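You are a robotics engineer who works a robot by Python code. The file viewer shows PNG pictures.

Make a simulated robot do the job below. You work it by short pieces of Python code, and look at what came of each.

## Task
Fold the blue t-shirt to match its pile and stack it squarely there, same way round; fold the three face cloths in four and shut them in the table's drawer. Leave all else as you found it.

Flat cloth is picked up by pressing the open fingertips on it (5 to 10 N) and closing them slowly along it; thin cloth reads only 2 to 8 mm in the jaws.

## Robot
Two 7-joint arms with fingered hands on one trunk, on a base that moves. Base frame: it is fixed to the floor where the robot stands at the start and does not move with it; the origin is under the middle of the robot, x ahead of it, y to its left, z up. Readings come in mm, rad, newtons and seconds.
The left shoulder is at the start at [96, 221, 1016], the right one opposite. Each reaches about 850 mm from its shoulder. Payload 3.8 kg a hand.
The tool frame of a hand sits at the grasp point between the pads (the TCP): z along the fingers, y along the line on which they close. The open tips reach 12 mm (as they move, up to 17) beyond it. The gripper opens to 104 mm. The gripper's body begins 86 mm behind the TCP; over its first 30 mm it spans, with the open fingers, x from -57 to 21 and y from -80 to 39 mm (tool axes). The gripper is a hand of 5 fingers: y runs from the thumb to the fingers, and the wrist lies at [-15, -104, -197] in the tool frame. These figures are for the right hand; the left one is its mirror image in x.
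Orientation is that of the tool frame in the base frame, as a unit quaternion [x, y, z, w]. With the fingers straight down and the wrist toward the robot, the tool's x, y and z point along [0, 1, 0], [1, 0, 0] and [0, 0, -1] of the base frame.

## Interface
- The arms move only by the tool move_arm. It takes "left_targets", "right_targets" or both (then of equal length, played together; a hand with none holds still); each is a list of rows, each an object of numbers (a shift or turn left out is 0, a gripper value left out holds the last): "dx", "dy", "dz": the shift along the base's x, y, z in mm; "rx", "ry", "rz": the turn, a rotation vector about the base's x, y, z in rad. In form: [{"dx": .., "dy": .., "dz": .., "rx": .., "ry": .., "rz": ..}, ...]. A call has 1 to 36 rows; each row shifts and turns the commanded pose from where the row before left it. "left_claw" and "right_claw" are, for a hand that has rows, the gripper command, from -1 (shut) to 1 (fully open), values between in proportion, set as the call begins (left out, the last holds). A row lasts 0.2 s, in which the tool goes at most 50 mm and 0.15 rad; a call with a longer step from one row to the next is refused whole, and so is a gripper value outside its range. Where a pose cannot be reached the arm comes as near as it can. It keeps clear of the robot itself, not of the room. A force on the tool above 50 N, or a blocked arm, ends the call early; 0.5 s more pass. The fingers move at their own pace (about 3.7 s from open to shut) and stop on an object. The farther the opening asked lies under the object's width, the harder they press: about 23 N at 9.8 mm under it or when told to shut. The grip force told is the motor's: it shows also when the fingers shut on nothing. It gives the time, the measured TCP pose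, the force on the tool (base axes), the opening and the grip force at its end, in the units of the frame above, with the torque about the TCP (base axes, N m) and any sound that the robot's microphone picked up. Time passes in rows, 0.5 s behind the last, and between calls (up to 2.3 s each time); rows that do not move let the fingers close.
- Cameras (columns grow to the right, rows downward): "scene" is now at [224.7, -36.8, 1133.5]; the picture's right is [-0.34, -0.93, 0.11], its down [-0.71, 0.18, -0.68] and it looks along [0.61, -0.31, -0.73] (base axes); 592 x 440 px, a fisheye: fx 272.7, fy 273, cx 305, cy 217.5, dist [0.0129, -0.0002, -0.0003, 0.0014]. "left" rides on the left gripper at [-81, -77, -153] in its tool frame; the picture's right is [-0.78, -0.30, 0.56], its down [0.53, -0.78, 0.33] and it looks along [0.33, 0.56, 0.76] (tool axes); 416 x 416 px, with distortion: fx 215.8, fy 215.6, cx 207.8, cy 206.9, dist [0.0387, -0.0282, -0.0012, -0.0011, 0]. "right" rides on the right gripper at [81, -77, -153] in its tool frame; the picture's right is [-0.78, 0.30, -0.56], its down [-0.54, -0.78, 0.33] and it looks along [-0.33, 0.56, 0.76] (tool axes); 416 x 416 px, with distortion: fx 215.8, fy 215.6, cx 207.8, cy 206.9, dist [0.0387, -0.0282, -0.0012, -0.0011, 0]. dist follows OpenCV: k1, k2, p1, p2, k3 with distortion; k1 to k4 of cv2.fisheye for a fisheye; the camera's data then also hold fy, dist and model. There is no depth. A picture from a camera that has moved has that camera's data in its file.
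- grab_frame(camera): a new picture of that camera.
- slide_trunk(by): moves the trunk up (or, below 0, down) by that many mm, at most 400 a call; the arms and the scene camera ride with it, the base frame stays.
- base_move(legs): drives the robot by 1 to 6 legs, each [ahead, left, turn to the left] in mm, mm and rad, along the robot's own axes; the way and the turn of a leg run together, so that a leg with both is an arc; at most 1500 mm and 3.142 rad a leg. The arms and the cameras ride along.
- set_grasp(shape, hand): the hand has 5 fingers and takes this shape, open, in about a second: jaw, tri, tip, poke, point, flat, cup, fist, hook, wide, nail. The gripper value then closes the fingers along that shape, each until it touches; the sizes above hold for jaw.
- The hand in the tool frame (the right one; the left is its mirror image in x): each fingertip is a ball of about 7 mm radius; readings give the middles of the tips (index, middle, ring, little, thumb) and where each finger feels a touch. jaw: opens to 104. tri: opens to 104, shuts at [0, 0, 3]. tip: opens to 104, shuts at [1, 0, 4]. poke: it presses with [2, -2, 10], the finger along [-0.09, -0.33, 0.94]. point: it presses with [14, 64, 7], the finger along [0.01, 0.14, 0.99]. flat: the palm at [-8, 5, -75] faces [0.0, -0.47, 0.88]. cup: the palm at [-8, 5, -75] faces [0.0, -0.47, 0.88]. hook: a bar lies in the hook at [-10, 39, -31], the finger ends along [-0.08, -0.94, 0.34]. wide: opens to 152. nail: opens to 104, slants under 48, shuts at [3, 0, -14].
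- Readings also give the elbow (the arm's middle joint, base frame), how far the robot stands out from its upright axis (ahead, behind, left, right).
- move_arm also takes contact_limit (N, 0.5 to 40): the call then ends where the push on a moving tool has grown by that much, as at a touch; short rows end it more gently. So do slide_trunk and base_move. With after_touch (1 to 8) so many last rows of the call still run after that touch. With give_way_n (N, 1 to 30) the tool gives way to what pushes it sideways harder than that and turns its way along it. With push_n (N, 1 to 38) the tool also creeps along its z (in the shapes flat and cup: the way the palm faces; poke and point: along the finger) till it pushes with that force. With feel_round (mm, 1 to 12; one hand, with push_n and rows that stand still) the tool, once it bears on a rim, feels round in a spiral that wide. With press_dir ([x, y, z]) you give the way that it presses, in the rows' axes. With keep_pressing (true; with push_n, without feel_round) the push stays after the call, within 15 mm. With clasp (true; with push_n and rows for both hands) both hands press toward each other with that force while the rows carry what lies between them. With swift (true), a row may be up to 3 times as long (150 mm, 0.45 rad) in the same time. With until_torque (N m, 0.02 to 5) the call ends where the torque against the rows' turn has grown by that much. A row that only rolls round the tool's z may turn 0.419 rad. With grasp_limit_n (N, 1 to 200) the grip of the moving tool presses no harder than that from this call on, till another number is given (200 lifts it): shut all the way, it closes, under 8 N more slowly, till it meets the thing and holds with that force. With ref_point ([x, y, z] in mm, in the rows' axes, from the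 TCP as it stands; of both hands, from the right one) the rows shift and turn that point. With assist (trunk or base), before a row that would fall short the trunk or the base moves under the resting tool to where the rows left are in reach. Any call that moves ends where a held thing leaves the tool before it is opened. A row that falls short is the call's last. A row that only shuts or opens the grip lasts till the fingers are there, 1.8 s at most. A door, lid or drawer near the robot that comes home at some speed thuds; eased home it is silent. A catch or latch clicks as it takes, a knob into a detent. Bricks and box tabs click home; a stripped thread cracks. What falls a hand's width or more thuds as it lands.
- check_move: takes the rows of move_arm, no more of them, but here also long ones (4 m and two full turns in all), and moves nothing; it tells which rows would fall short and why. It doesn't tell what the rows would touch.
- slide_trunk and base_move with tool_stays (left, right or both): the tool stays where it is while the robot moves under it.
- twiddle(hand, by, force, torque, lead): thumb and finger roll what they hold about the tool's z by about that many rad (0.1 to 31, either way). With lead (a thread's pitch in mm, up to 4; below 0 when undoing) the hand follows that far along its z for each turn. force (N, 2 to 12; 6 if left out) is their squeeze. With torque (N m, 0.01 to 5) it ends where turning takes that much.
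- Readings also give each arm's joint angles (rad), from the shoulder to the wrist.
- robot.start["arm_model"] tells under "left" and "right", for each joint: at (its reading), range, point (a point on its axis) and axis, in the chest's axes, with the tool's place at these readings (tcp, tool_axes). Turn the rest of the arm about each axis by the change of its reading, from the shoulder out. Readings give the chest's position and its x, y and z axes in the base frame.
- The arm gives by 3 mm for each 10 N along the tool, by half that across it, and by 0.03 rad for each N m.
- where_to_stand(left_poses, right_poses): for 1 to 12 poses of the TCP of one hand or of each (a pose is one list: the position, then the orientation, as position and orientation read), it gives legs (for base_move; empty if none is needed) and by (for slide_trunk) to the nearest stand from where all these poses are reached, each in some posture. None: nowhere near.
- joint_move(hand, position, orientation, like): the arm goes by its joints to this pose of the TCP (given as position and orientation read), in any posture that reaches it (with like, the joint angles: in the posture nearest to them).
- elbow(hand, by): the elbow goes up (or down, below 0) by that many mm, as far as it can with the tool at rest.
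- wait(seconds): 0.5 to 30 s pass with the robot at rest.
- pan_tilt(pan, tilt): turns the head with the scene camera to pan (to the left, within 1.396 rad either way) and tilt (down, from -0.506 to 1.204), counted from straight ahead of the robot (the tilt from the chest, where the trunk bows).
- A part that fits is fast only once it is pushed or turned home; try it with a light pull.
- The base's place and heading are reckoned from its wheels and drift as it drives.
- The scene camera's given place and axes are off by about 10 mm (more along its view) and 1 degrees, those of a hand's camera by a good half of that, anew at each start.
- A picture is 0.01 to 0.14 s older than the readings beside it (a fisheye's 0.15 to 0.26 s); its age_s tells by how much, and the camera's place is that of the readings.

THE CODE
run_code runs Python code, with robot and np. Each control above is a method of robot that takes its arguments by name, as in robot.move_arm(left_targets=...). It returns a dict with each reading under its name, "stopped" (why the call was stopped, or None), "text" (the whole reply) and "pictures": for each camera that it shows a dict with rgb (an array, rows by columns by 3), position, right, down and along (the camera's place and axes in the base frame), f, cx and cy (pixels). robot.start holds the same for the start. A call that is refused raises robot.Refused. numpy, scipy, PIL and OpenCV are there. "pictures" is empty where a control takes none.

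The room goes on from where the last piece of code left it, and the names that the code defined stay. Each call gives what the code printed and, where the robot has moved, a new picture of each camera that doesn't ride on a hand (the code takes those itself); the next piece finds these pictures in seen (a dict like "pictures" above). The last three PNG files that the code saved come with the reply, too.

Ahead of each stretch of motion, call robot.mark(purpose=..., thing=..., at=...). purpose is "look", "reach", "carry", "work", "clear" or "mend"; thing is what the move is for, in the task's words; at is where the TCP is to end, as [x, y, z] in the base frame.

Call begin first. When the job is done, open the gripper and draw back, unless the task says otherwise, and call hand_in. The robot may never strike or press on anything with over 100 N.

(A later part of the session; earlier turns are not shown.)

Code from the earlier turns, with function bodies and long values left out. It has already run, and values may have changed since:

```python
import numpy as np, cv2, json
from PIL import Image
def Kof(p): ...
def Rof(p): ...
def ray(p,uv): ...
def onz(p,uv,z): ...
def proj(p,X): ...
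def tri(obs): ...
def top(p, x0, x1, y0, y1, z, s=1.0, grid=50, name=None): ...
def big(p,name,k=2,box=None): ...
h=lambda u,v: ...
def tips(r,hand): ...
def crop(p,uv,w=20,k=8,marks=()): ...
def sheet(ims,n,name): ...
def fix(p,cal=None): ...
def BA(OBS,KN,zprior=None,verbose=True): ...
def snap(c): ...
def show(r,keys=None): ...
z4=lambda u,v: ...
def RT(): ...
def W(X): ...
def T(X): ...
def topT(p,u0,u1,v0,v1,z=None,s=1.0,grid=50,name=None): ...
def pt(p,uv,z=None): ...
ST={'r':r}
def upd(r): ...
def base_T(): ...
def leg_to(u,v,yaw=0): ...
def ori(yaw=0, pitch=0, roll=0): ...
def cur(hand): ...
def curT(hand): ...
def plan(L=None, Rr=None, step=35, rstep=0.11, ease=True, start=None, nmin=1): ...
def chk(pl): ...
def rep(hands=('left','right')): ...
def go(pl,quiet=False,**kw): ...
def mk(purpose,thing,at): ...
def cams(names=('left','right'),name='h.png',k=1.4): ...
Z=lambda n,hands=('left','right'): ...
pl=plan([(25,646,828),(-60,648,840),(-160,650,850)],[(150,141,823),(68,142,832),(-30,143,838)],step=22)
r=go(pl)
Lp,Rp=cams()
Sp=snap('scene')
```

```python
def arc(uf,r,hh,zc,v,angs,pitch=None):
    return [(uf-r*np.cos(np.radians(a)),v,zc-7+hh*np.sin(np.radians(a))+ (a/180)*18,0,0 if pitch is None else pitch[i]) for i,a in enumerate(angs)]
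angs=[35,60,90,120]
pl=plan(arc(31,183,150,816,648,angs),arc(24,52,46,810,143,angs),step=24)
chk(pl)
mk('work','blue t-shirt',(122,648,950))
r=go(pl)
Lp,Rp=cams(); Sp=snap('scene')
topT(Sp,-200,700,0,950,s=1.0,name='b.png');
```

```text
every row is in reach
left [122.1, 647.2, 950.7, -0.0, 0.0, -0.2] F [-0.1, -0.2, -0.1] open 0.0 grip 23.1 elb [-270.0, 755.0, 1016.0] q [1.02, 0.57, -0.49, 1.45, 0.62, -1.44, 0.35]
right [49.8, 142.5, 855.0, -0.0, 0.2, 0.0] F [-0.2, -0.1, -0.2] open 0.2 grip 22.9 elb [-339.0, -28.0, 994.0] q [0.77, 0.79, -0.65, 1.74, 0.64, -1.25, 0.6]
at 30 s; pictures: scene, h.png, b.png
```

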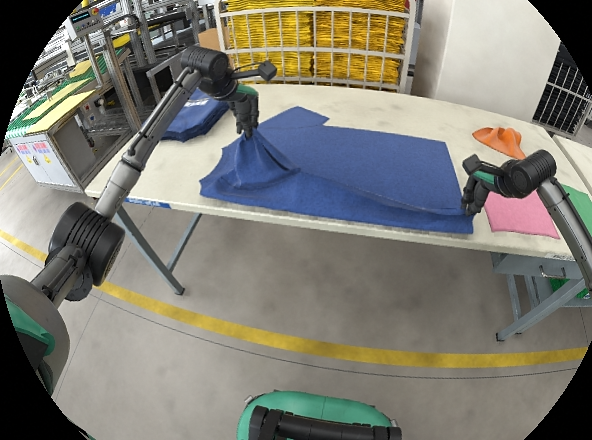

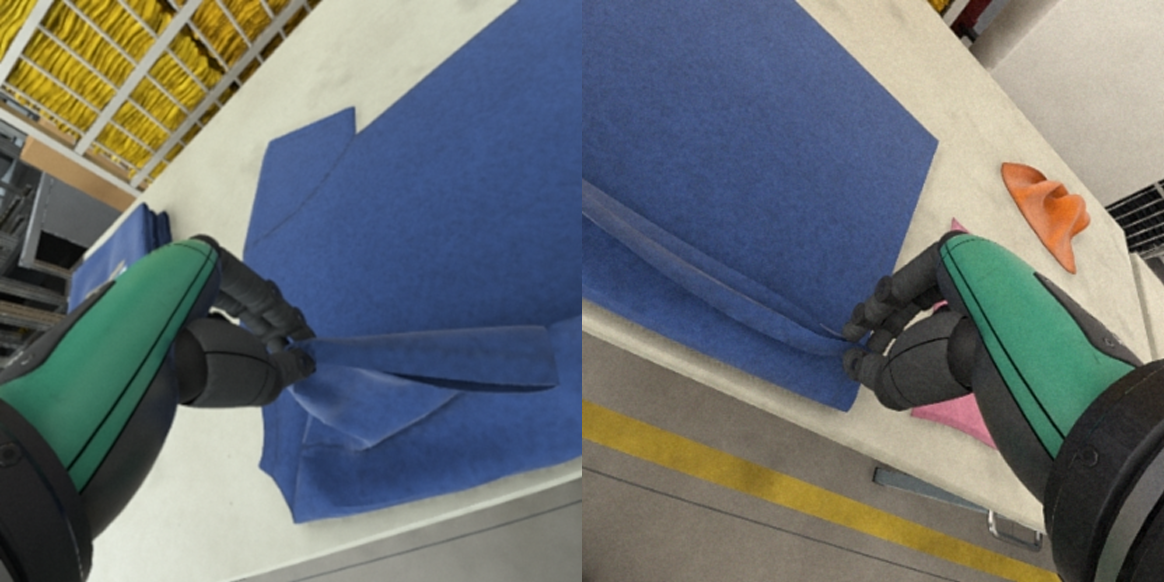

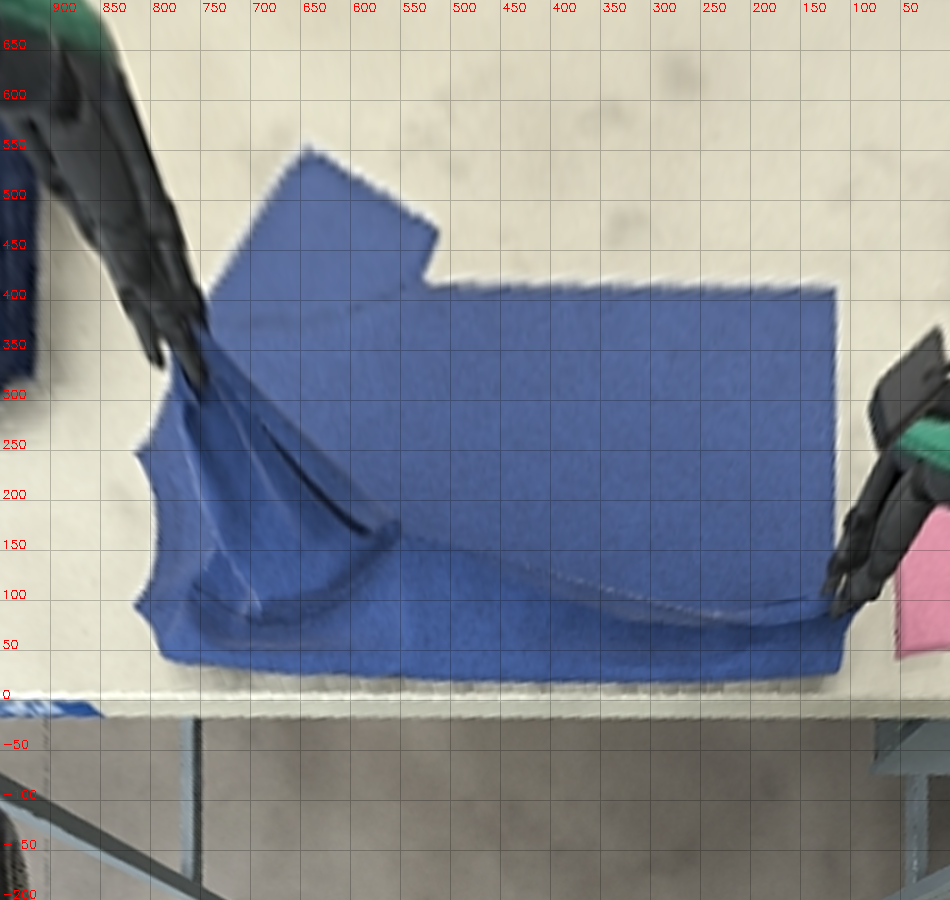

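```python
mk('work','blue t-shirt',(122,648,950))
r=upd(robot.base_move(legs=[leg_to(-345,392)],tool_stays='both')); rep(); print(base_T())
pl=plan([(175,648,900,0,-8),(212,648,838,0,-15)],[(68,143,843,0,-8),(76,143,828,0,-15)],step=20)
chk(pl)
mk('work','blue t-shirt',(212,648,838))
r=go(pl)
Lp,Rp=cams(); Sp=snap('scene')
topT(Sp,-100,650,0,950,s=1.1,name='b.png');
```

```text
left [119.2, 645.4, 950.2, -0.0, -0.1, 0.4] F [-0.0, -0.4, 0.0] open 0.0 grip 23.3 elb [-213.0, 844.0, 998.0] q [0.48, 0.94, -0.21, 2.26, 0.76, -1.59, 0.65]
right [45.0, 140.0, 854.8, -0.4, -0.0, 0.3] F [-0.1, 0.2, -0.4] open 0.2 grip 23.3 elb [-276.0, -119.0, 1106.0] q [0.19, 1.44, -0.43, 2.45, 0.62, -1.09, 1.12]
(np.float64(-346.9), np.float64(390.1), np.float64(-0.006))
every row is in reach
left [211.8, 647.9, 838.8, -0.1, -14.9, 0.2] F [-0.2, -0.5, 0.4] open 0.0 grip 22.8 elb [-137.0, 778.0, 978.0] q [0.77, 0.66, -0.51, 1.6, 0.69, -1.52, 0.42]
right [75.6, 143.5, 828.0, -0.2, -14.8, 0.1] F [0.6, -0.2, -0.4] open 0.1 grip 23.1 elb [-228.0, -79.0, 1019.0] q [0.48, 1.07, -0.56, 2.15, 0.82, -1.41, 0.78]
at 37 s; pictures: scene, h.png, b.png
```

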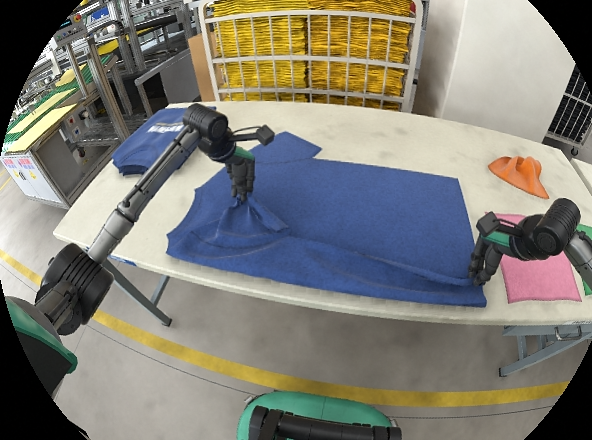

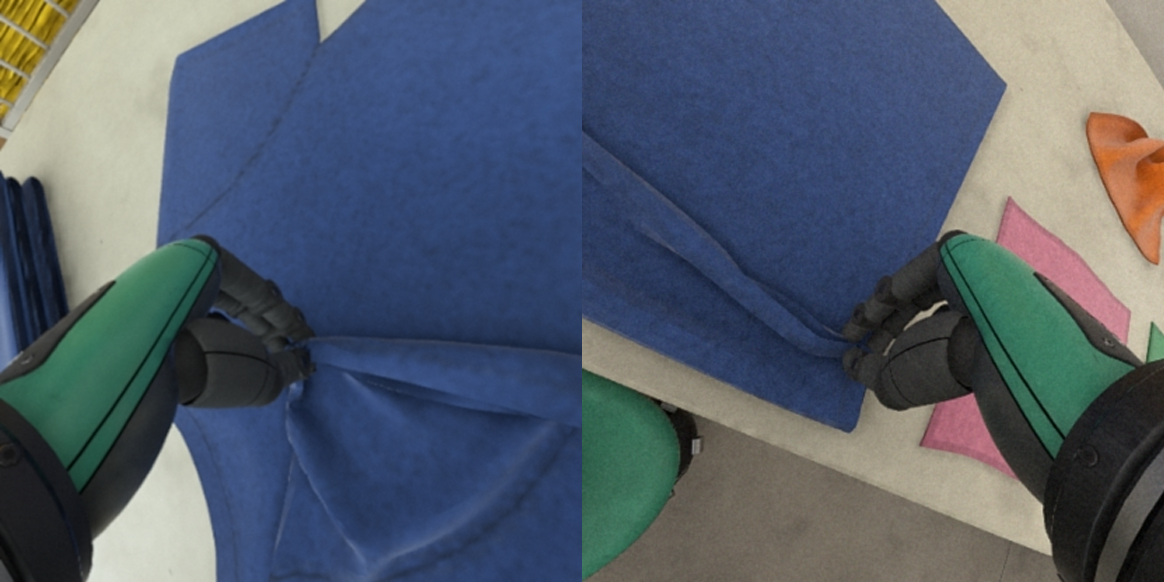

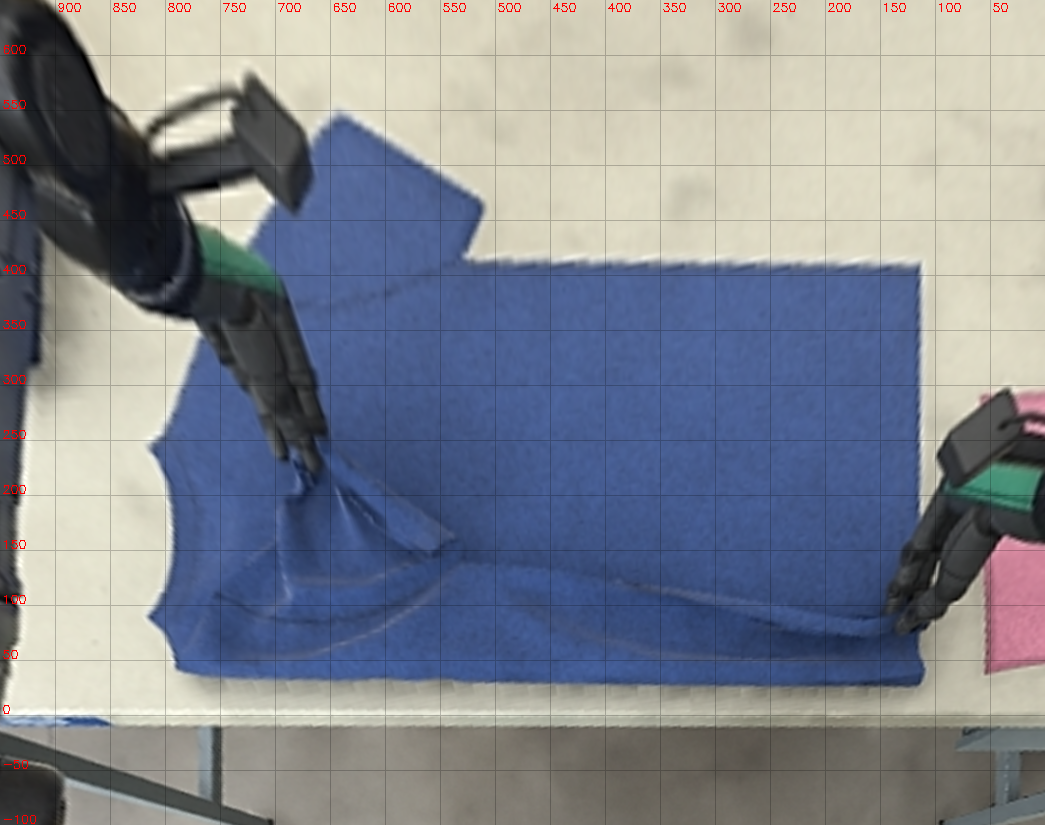

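```python
big(Sp,'a.png',6,(150,160,330,290))
Image.fromarray(np.hstack([crop(Lp,(260,300),w=110,k=3),crop(Rp,(150,240),w=110,k=3)])).save('b.png')
```

```text
at 37 s; pictures: a.png, b.png
```

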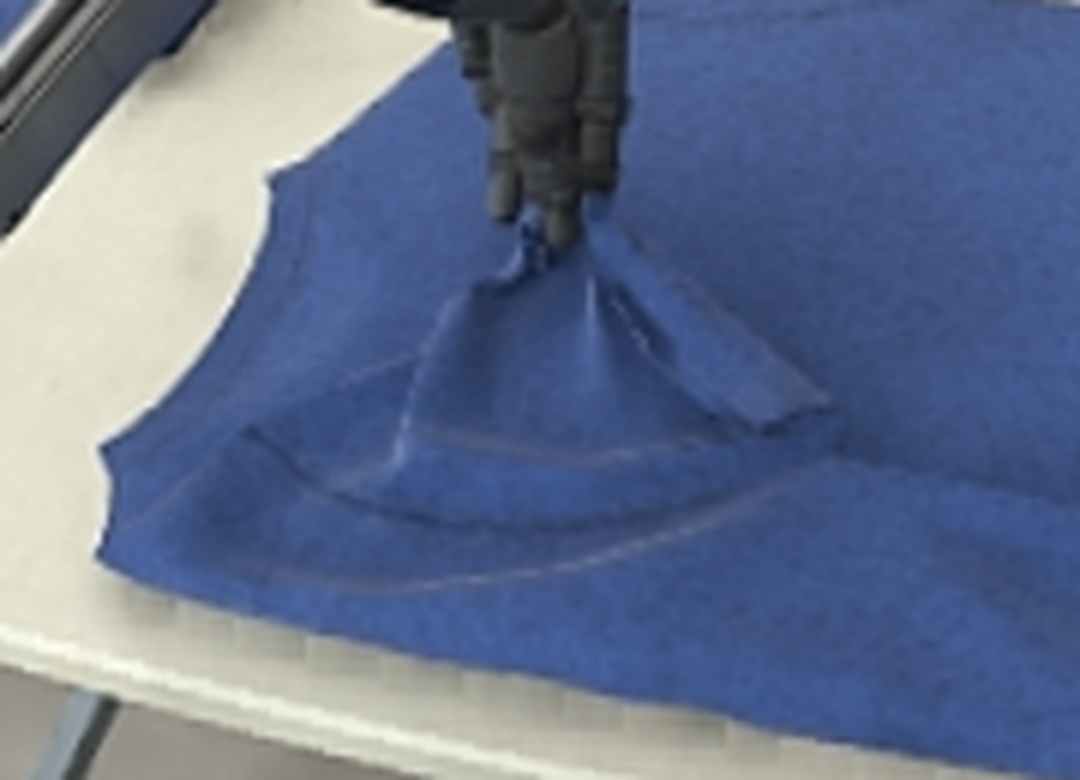

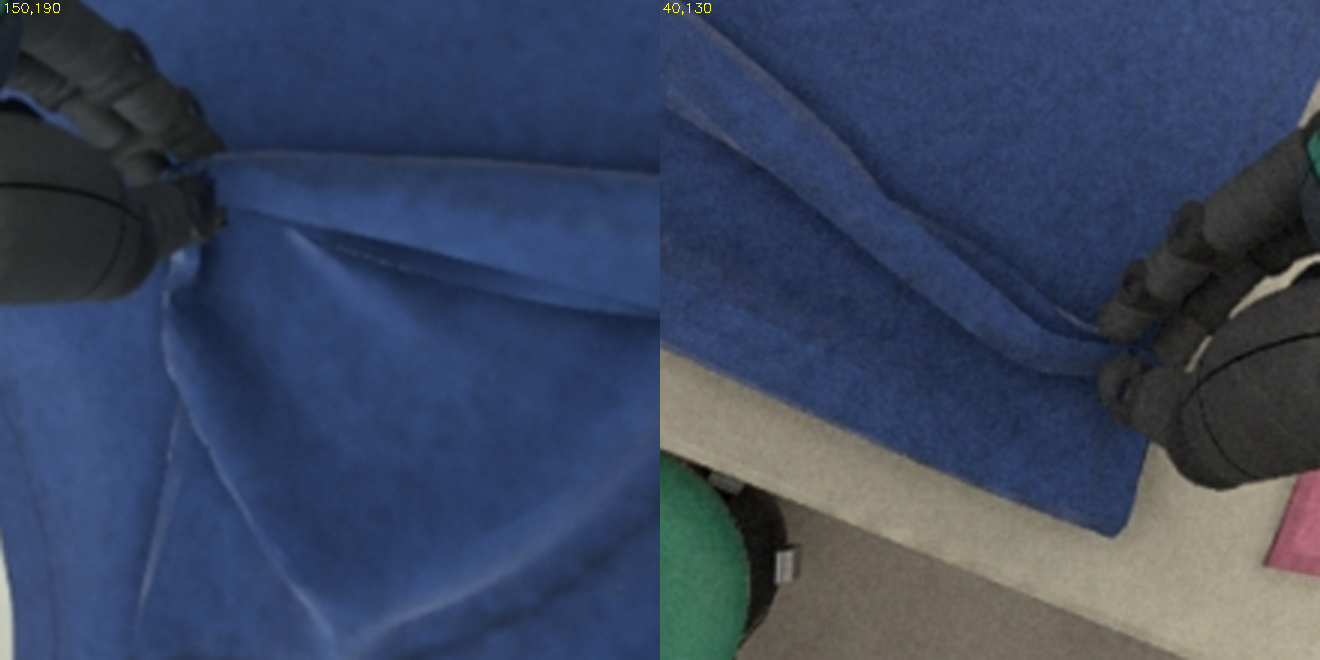

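```python
pl=plan([(234,646,832,0,-15)],[(79,142,824,0,-15)],step=10)
mk('work','blue t-shirt',(234,646,832))
r=go(pl)
mk('clear','blue t-shirt',(245,646,832))
pl=plan([(246,646,832,0,-10)],[(91,142,824,0,-10)],nmin=6,ease=False)
r=go(pl,left_claw=-0.2,right_claw=-0.2)
Lp,Rp=cams(); Sp=snap('scene')
topT(Sp,-100,650,0,950,s=1.1,name='b.png');
```

```text
left [233.9, 646.2, 831.8, -0.1, -14.9, 0.2] F [-0.8, -0.4, 0.3] open 0.0 grip 23.3 elb [-121.0, 765.0, 981.0] q [0.83, 0.61, -0.54, 1.48, 0.67, -1.49, 0.38]
right [78.4, 142.0, 823.7, 0.4, -15.2, 0.1] F [0.7, 0.0, -0.3] open 0.1 grip 23.4 elb [-228.0, -78.0, 1017.0] q [0.49, 1.06, -0.57, 2.13, 0.83, -1.41, 0.75]
left [245.5, 645.9, 831.7, 0.1, -10.5, -0.3] F [-0.2, 0.1, 0.2] open 41.9 grip 0.1 elb [-127.0, 767.0, 977.0] q [0.8, 0.61, -0.52, 1.5, 0.64, -1.41, 0.39]
right [91.8, 141.5, 824.4, -0.3, -10.0, -0.3] F [0.5, -0.2, -0.6] open 41.0 grip 0.1 elb [-232.0, -80.0, 1018.0] q [0.46, 1.07, -0.56, 2.14, 0.74, -1.34, 0.79]
at 40 s; pictures: scene, h.png, b.png
```

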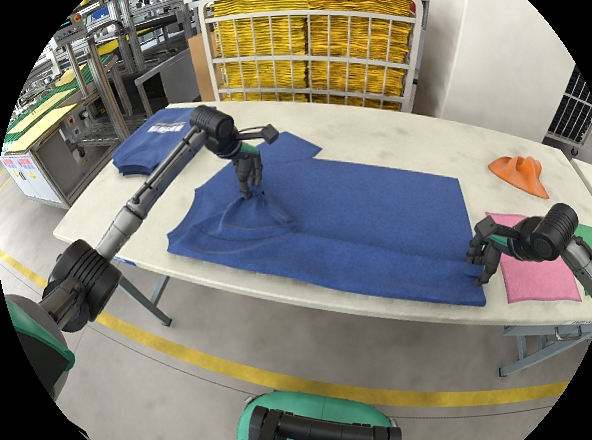

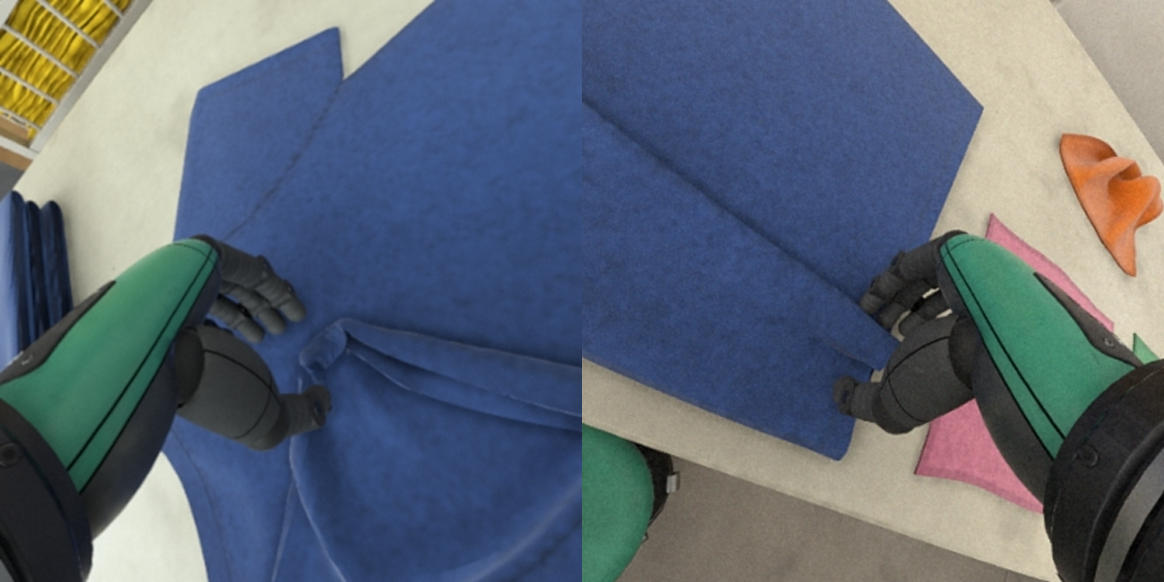

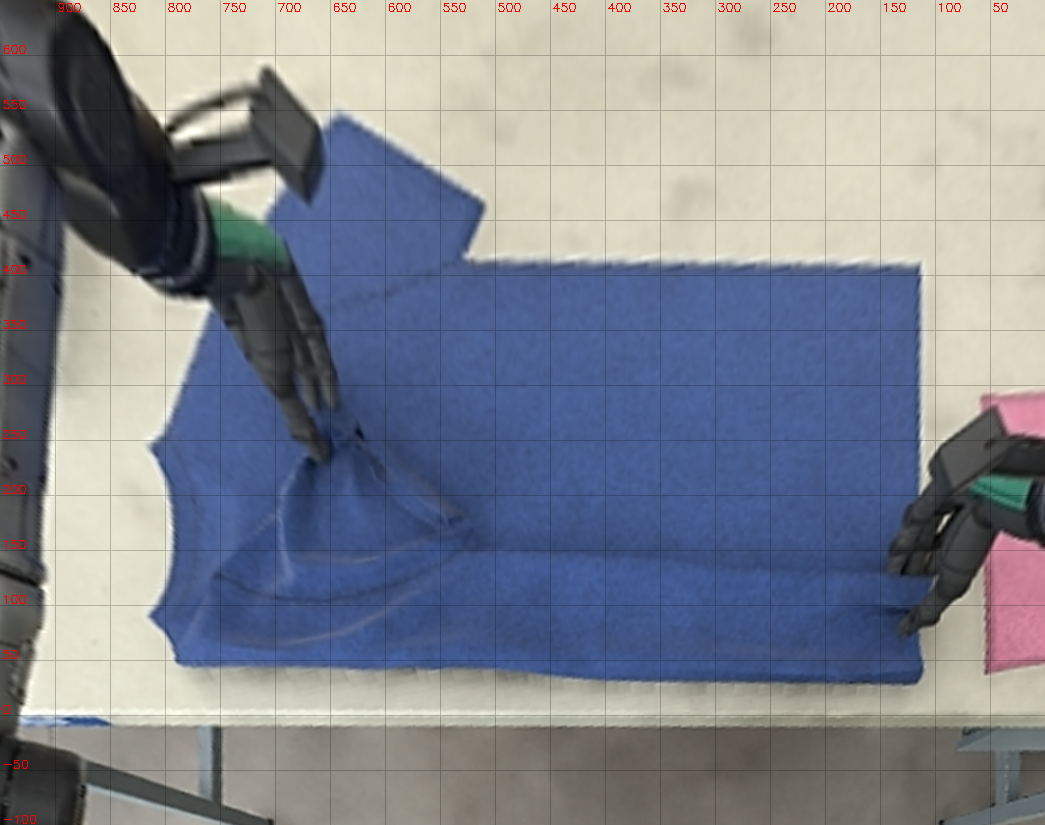

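```python
pl=plan([(262,644,827,0,-3),(305,642,826,0,0),(385,643,872,0,2)],[(100,141,838,0,-6),(140,140,862,0,-2),(255,137,872,0,2)],step=22)
chk(pl)
mk('reach','blue t-shirt',(527,643,872))
r=go(pl,left_claw=-0.15,right_claw=-0.15)
r=upd(robot.base_move(legs=[leg_to(-207,390,-0.003)])); rep(); print(base_T())
r=upd(robot.pan_tilt(pan=0.1,tilt=0.92))
Lp,Rp=cams(); Sp=snap('scene')
topT(Sp,-100,650,0,950,s=1.1,name='b.png');
a=topT(Lp,380,680,500,800,s=1.8);b=topT(Rp,250,550,0,300,s=1.8)
Image.fromarray(np.hstack([a,b])).save('a.png')
```

```text
every row is in reach
left [385.2, 642.2, 872.2, -0.0, 2.0, -0.3] F [-0.0, -0.4, 0.0] open 43.5 grip 0.1 elb [-50.0, 699.0, 1029.0] q [1.14, 0.36, -0.56, 0.91, 0.55, -1.09, 0.2]
right [254.0, 136.9, 872.0, -0.0, 1.9, 0.2] F [-0.2, 0.1, -0.3] open 43.3 grip 0.1 elb [-145.0, -21.0, 996.0] q [0.81, 0.76, -0.62, 1.68, 0.64, -1.25, 0.55]
left [524.3, 642.7, 871.6, -0.0, 2.0, -0.3] F [0.1, -0.2, 0.1] open 43.5 grip 0.0 elb [87.0, 700.0, 1028.0] q [1.14, 0.36, -0.56, 0.91, 0.54, -1.09, 0.2]
right [394.5, 137.2, 871.2, -0.0, 1.9, 0.2] F [0.1, -0.3, -0.4] open 43.3 grip 0.0 elb [-6.0, -21.0, 996.0] q [0.81, 0.76, -0.62, 1.68, 0.64, -1.24, 0.55]
(np.float64(-207.9), np.float64(395.1), np.float64(-0.009))
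at 46 s; pictures: scene, h.png, b.png, a.png
```

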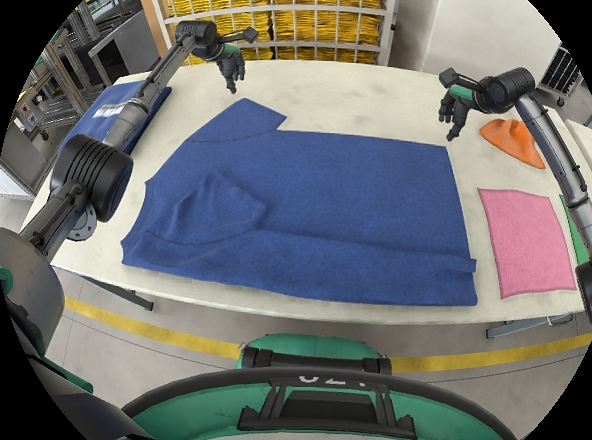

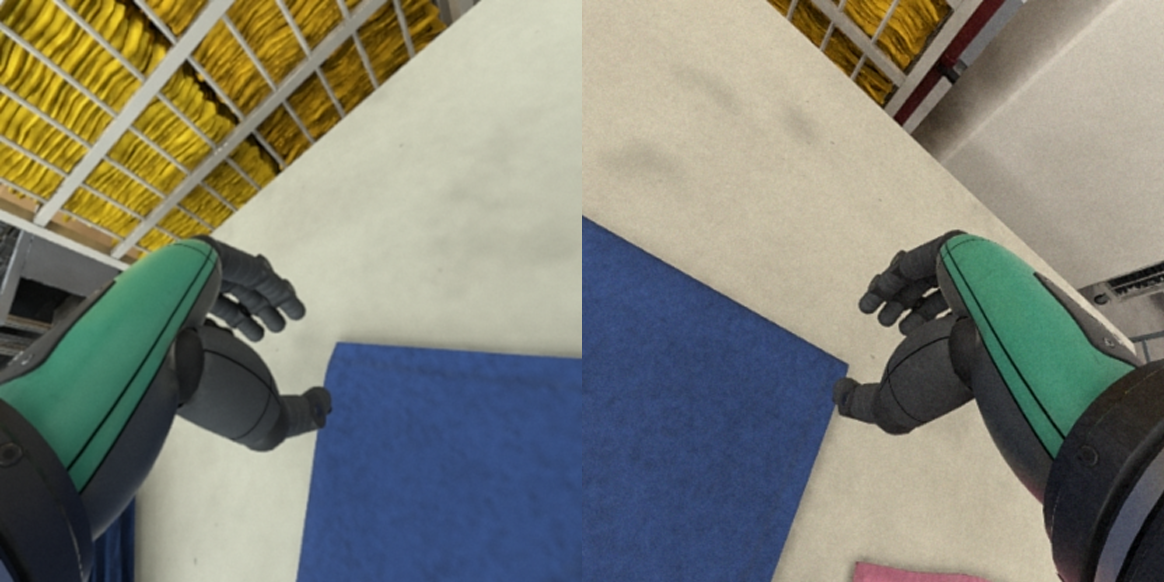

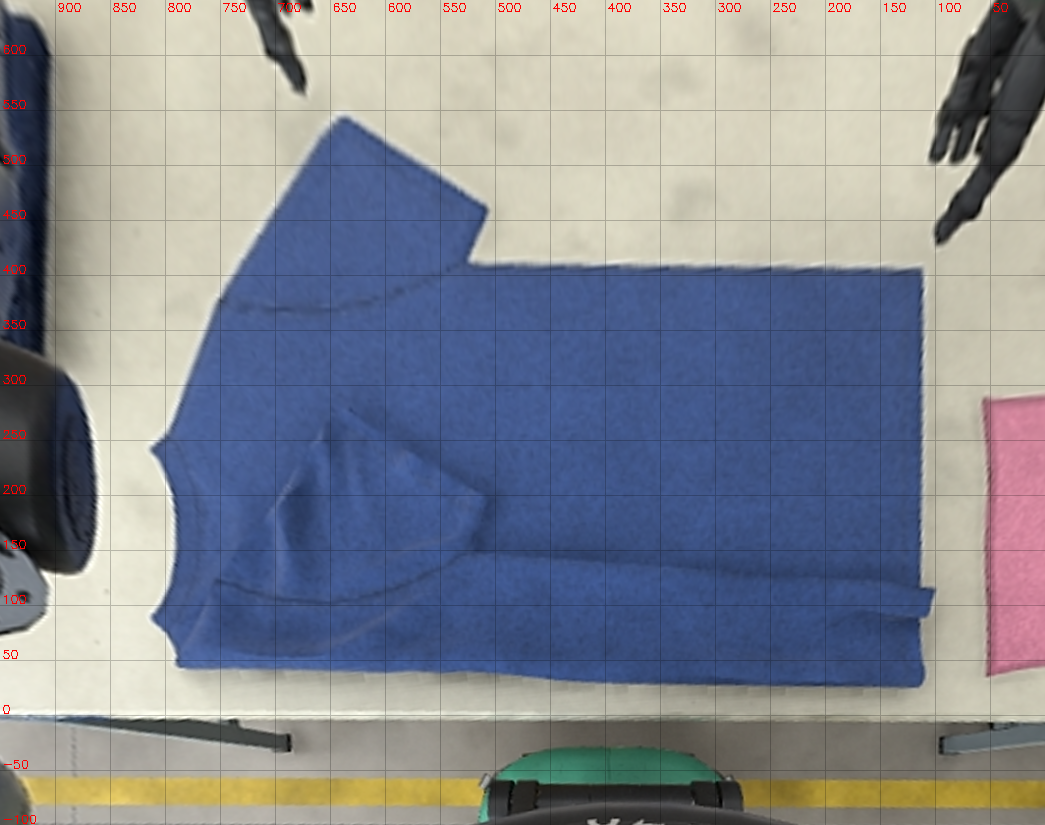

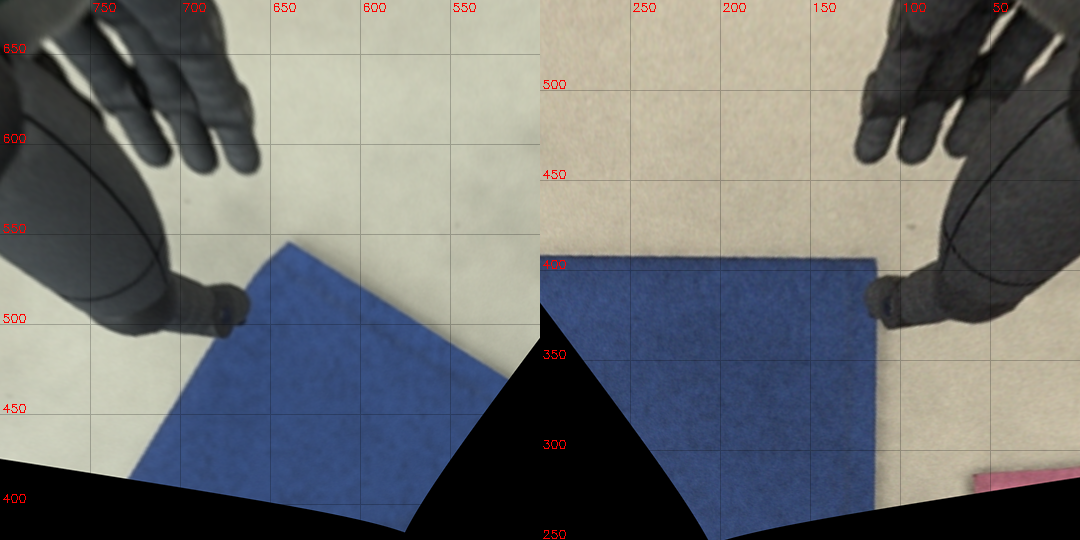

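```python
pl=plan([(534,637,845,0,2),(535,637,822,0,2)],[(398,135,841,0,2),(399,135,818,0,2)],step=20)
chk(pl)
mk('reach','blue t-shirt',(535,637,816))
go(pl)
r=go(Z(6),push_n=7)
print([r[k] for k in r if 'touch' in k])
mk('work','blue t-shirt',(535,637,816))
r=go(Z(3),push_n=7,left_claw=-1,right_claw=-1)
print(r['left_fingertips'],r['right_fingertips'])
Lp,Rp=cams(); Sp=snap('scene')
topT(Sp,-100,650,0,950,s=1.1,name='b.png');
```

```text
every row is in reach
left [534.9, 637.1, 822.2, -0.0, 1.9, 0.1] F [0.2, 0.0, 0.0] open 43.5 grip 0.0 elb [96.0, 676.0, 1030.0] q [1.16, 0.28, -0.57, 0.69, 0.52, -0.93, 0.16]
right [398.7, 135.2, 817.5, -0.0, 1.9, 0.2] F [0.1, -0.2, -0.1] open 43.3 grip 0.0 elb [-13.0, -12.0, 981.0] q [0.75, 0.72, -0.65, 1.59, 0.58, -1.12, 0.54]
left [535.2, 636.6, 817.5, -0.0, 1.9, 0.1] F [-0.3, -0.2, 7.4] open 43.6 grip 0.2 elb [98.0, 671.0, 1032.0] q [1.17, 0.26, -0.57, 0.65, 0.52, -0.91, 0.14]
right [398.7, 135.5, 811.0, -0.0, 1.8, 0.2] F [0.2, -0.2, 6.8] open 43.6 grip 0.2 elb [-12.0, -9.0, 979.0] q [0.74, 0.72, -0.65, 1.57, 0.58, -1.1, 0.53]
[]
left [535.3, 637.1, 816.8, -0.0, 2.2, 0.1] F [-1.3, 0.5, 6.8] open 0.0 grip 22.3 elb [97.0, 672.0, 1031.0] q [1.17, 0.27, -0.57, 0.65, 0.52, -0.9, 0.14]
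right [398.2, 135.8, 810.4, 0.1, 2.1, 0.2] F [-1.0, 1.0, 5.7] open 0.0 grip 23.4 elb [-13.0, -10.0, 978.0] q [0.74, 0.72, -0.65, 1.58, 0.57, -1.1, 0.54]
[[-6.4, 2.9, 3.7], [9.8, -1.2, 1.7], [27.4, -1.2, 0.4], [42.1, 2.8, -12.8], [0.5, -4.8, 2.5]] [[5.6, 1.6, 4.5], [-11.6, -0.7, 2.9], [-28.1, -1.0, 1.0], [-42.1, 1.8, -11.8], [-1.2, -3.2, 2.8]]
at 53 s; pictures: scene, h.png, b.png
```

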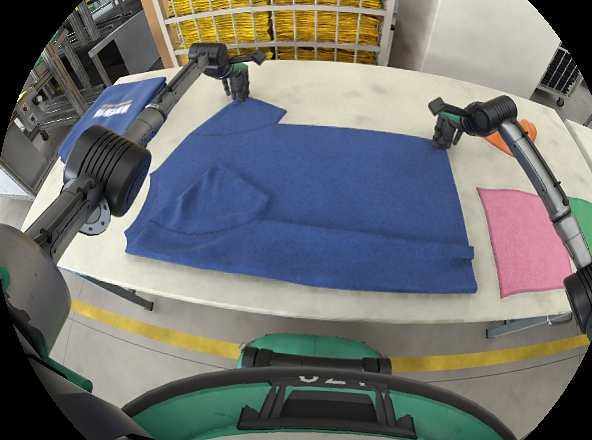

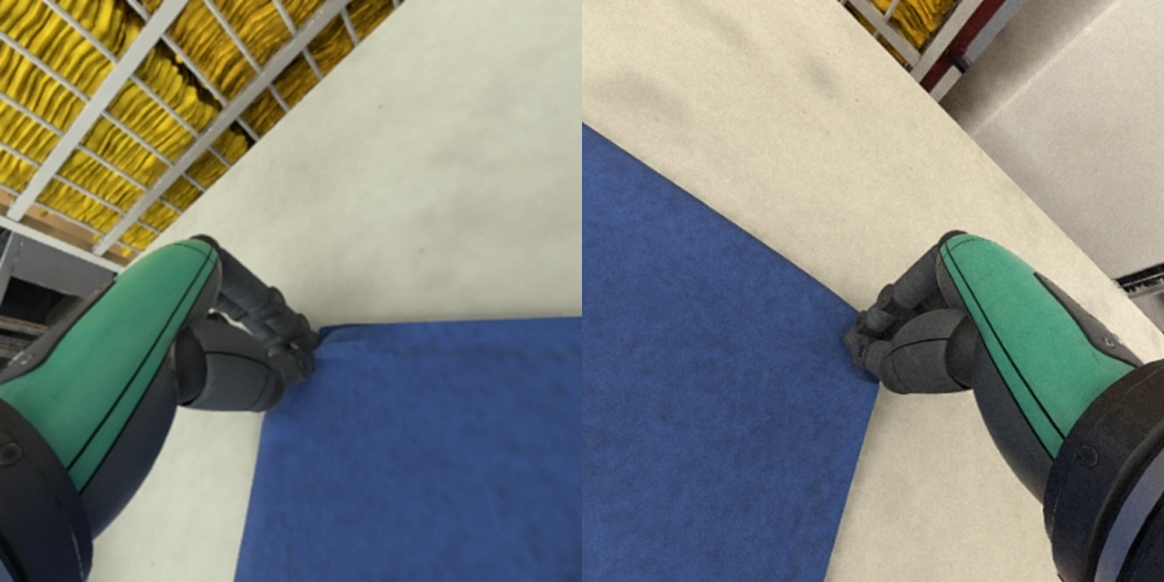

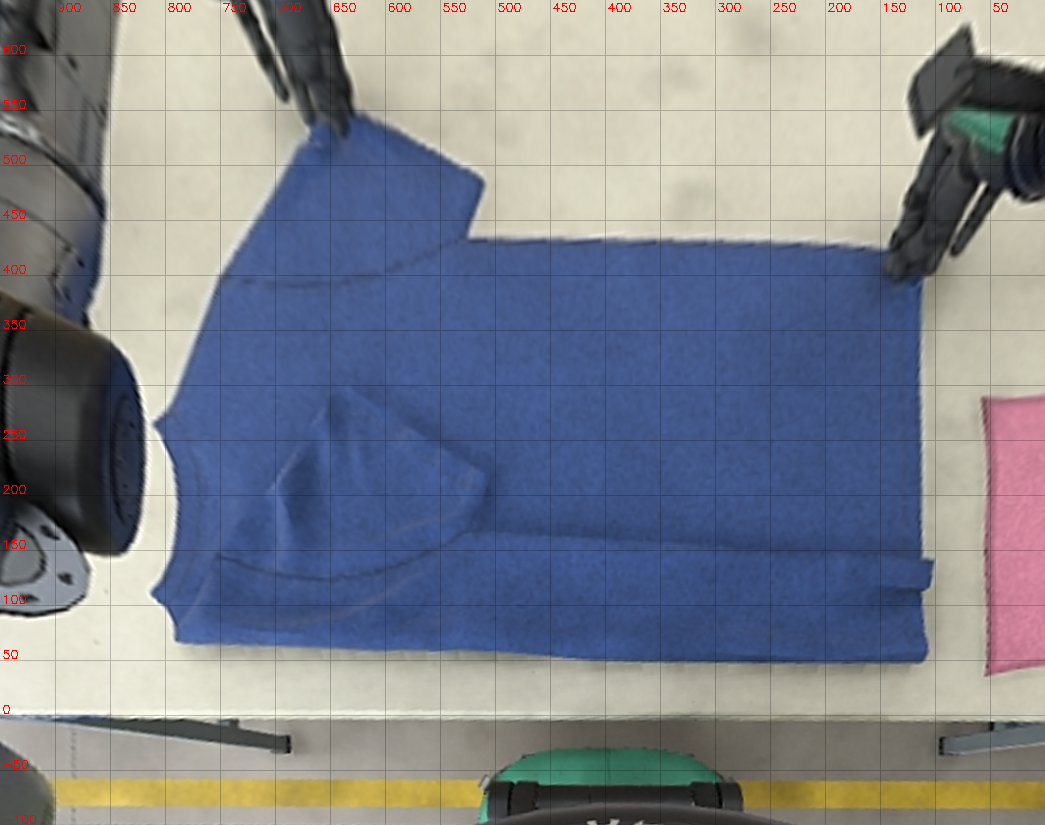

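```python
Lp,Rp=snap('left'),snap('right')
Image.fromarray(np.hstack([crop(Lp,(215,245),w=45,k=6),crop(Rp,(195,245),w=45,k=6)])).save('a.png')
print(ST['r']['text'])
```

```text
t: 52.5
left_position: [1227.0, 538.6, 816.8]
left_orientation: [0.764, 0.645, 0.013, 0.014]
left_force: [-1.2, 0.7, 6.8]
left_mean force: [-1.05, 0.65, 7.31]
left_moment: [0.03, -0.02, 0.02]
left_opening: 0.0
left_finger_force: 22.3
left_shape: jaw
left_fingertips: [[-6.4, 2.9, 3.7], [9.8, -1.2, 1.7], [27.4, -1.2, 0.4], [42.1, 2.8, -12.8], [0.5, -4.8, 2.5]]
left_joint angles: [1.169, 0.267, -0.571, 0.653, 0.524, -0.899, 0.143]
left_elbow: [801.0, 646.1, 1031.0]
right_position: [1008.0, 67.3, 810.4]
right_orientation: [0.763, 0.646, 0.013, 0.013]
right_force: [-0.8, 1.2, 5.7]
right_mean force: [-0.79, 0.71, 4.81]
right_moment: [-0.03, 0.02, 0.0]
right_opening: 0.0
right_finger_force: 23.4
right_shape: jaw
right_fingertips: [[5.6, 1.6, 4.5], [-11.6, -0.7, 2.9], [-28.1, -1.0, 1.0], [-42.1, 1.8, -11.8], [-1.2, -3.2, 2.8]]
right_joint angles: [0.742, 0.717, -0.651, 1.576, 0.572, -1.1, 0.536]
right_elbow: [577.8, -8.0, 978.0]
left joints allow a turn about the tool's z of: [0.349, -0.698]
right joints allow a turn about the tool's z of: [2.094, -1.745]
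trunk travel left (down, up): [-232.0, 224.0]
robot x, y, heading: [453.8, 424.3, -0.177]
stands out: [780.0, 340.0, 350.0, 480.0]
chest position: [456.3, 419.3, 1160.3]
chest axes: [[0.9767, -0.1707, -0.1303], [0.1722, 0.9851, -0.0001], [0.1284, -0.0224, 0.9915]]
head pan, tilt: [0.099, 0.92]
at 53 s; pictures: a.png
```

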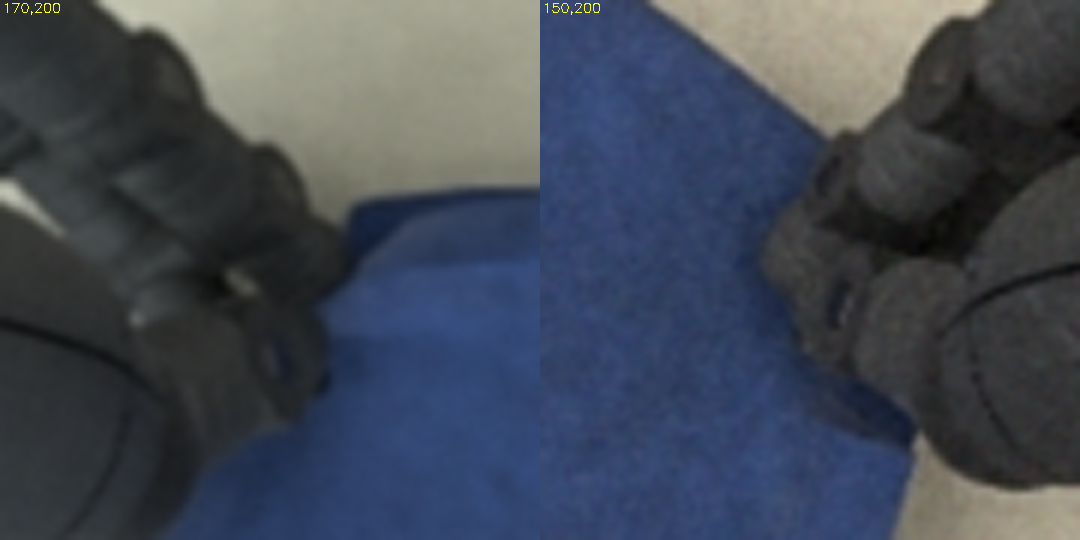

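```python
pl=plan([(533,637,828,0,1.5),(518,636,830,0,0.5)],[(397,136,822,0,1.5),(386,138,824,0,0.5)],step=5,nmin=7,ease=False)
mk('mend','blue t-shirt',(518,636,830))
go(pl,left_claw=-0.15,right_claw=-0.15)
Lp,Rp=cams()
a=topT(Lp,380,680,500,800,s=1.8);b=topT(Rp,250,550,0,300,s=1.8)
Image.fromarray(np.hstack([a,b])).save('a.png')
```

```text
left [517.7, 636.1, 824.2, -0.0, 0.5, 0.0] F [0.1, -0.2, 0.1] open 45.1 grip 0.0 elb [84.0, 689.0, 1016.0] q [1.1, 0.33, -0.56, 0.84, 0.52, -1.01, 0.2]
right [386.6, 137.6, 819.9, 0.1, 0.5, -0.4] F [0.2, -0.2, 0.1] open 43.7 grip 0.1 elb [-15.0, -15.0, 981.0] q [0.74, 0.74, -0.64, 1.63, 0.58, -1.17, 0.55]
at 54 s; pictures: scene, h.png, a.png
```

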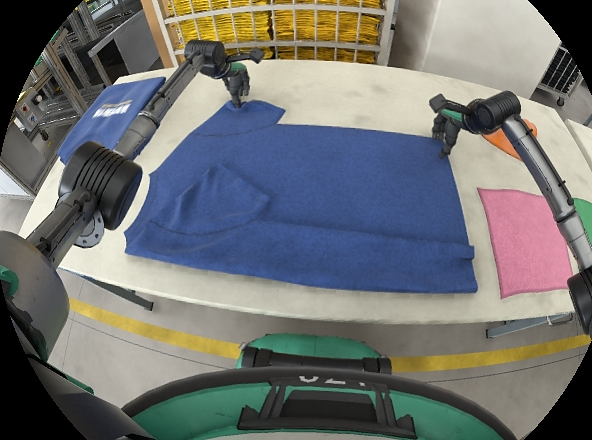

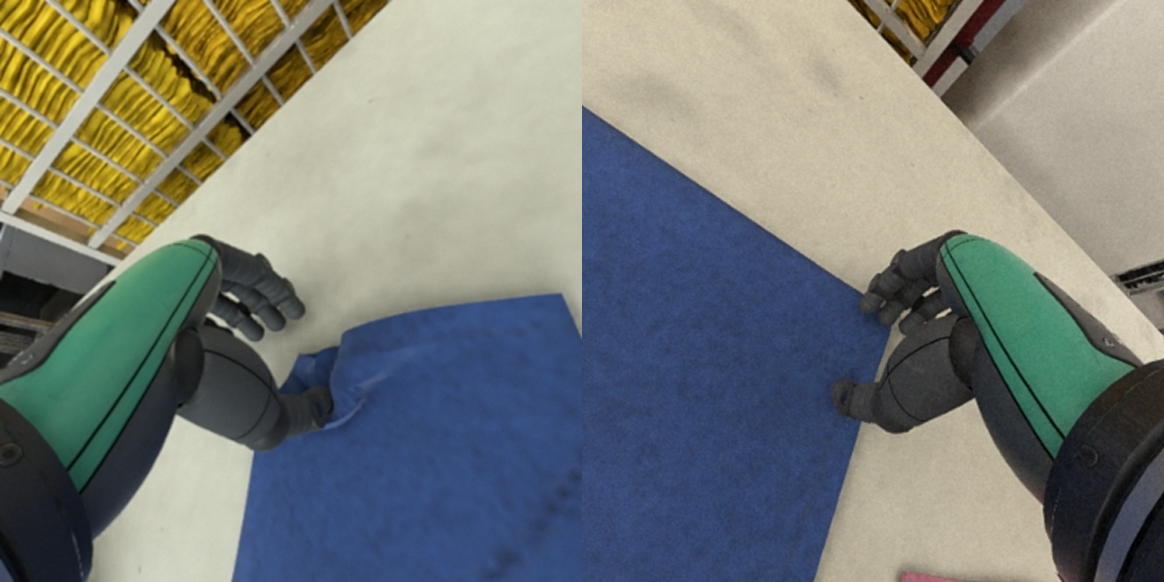

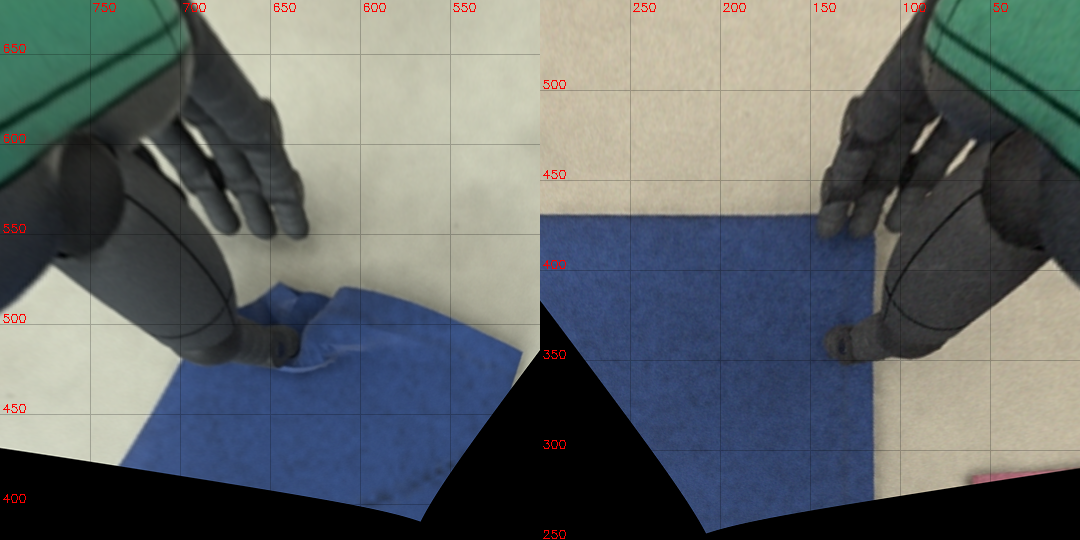

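```python
pl=plan([(524,636,838,0,0.5),(505,634,848,0,0.5)],None,step=10)
mk('mend','blue t-shirt',(505,634,848))
go(pl)
Lp=snap('left'); Sp=snap('scene')
a=topT(Lp,380,680,500,800,s=2)
Image.fromarray(np.hstack([a,crop(Lp,(250,270),w=75,k=4)])).save('a.png')
topT(Sp,-100,650,0,950,s=1.1,name='b.png');
```

```text
left [505.5, 633.5, 847.9, -0.0, 0.5, 0.0] F [-0.0, -0.4, 0.1] open 45.1 grip 0.1 elb [76.0, 702.0, 1010.0] q [1.06, 0.37, -0.55, 1.0, 0.51, -1.11, 0.24]
at 56 s; pictures: scene, a.png, b.png
```

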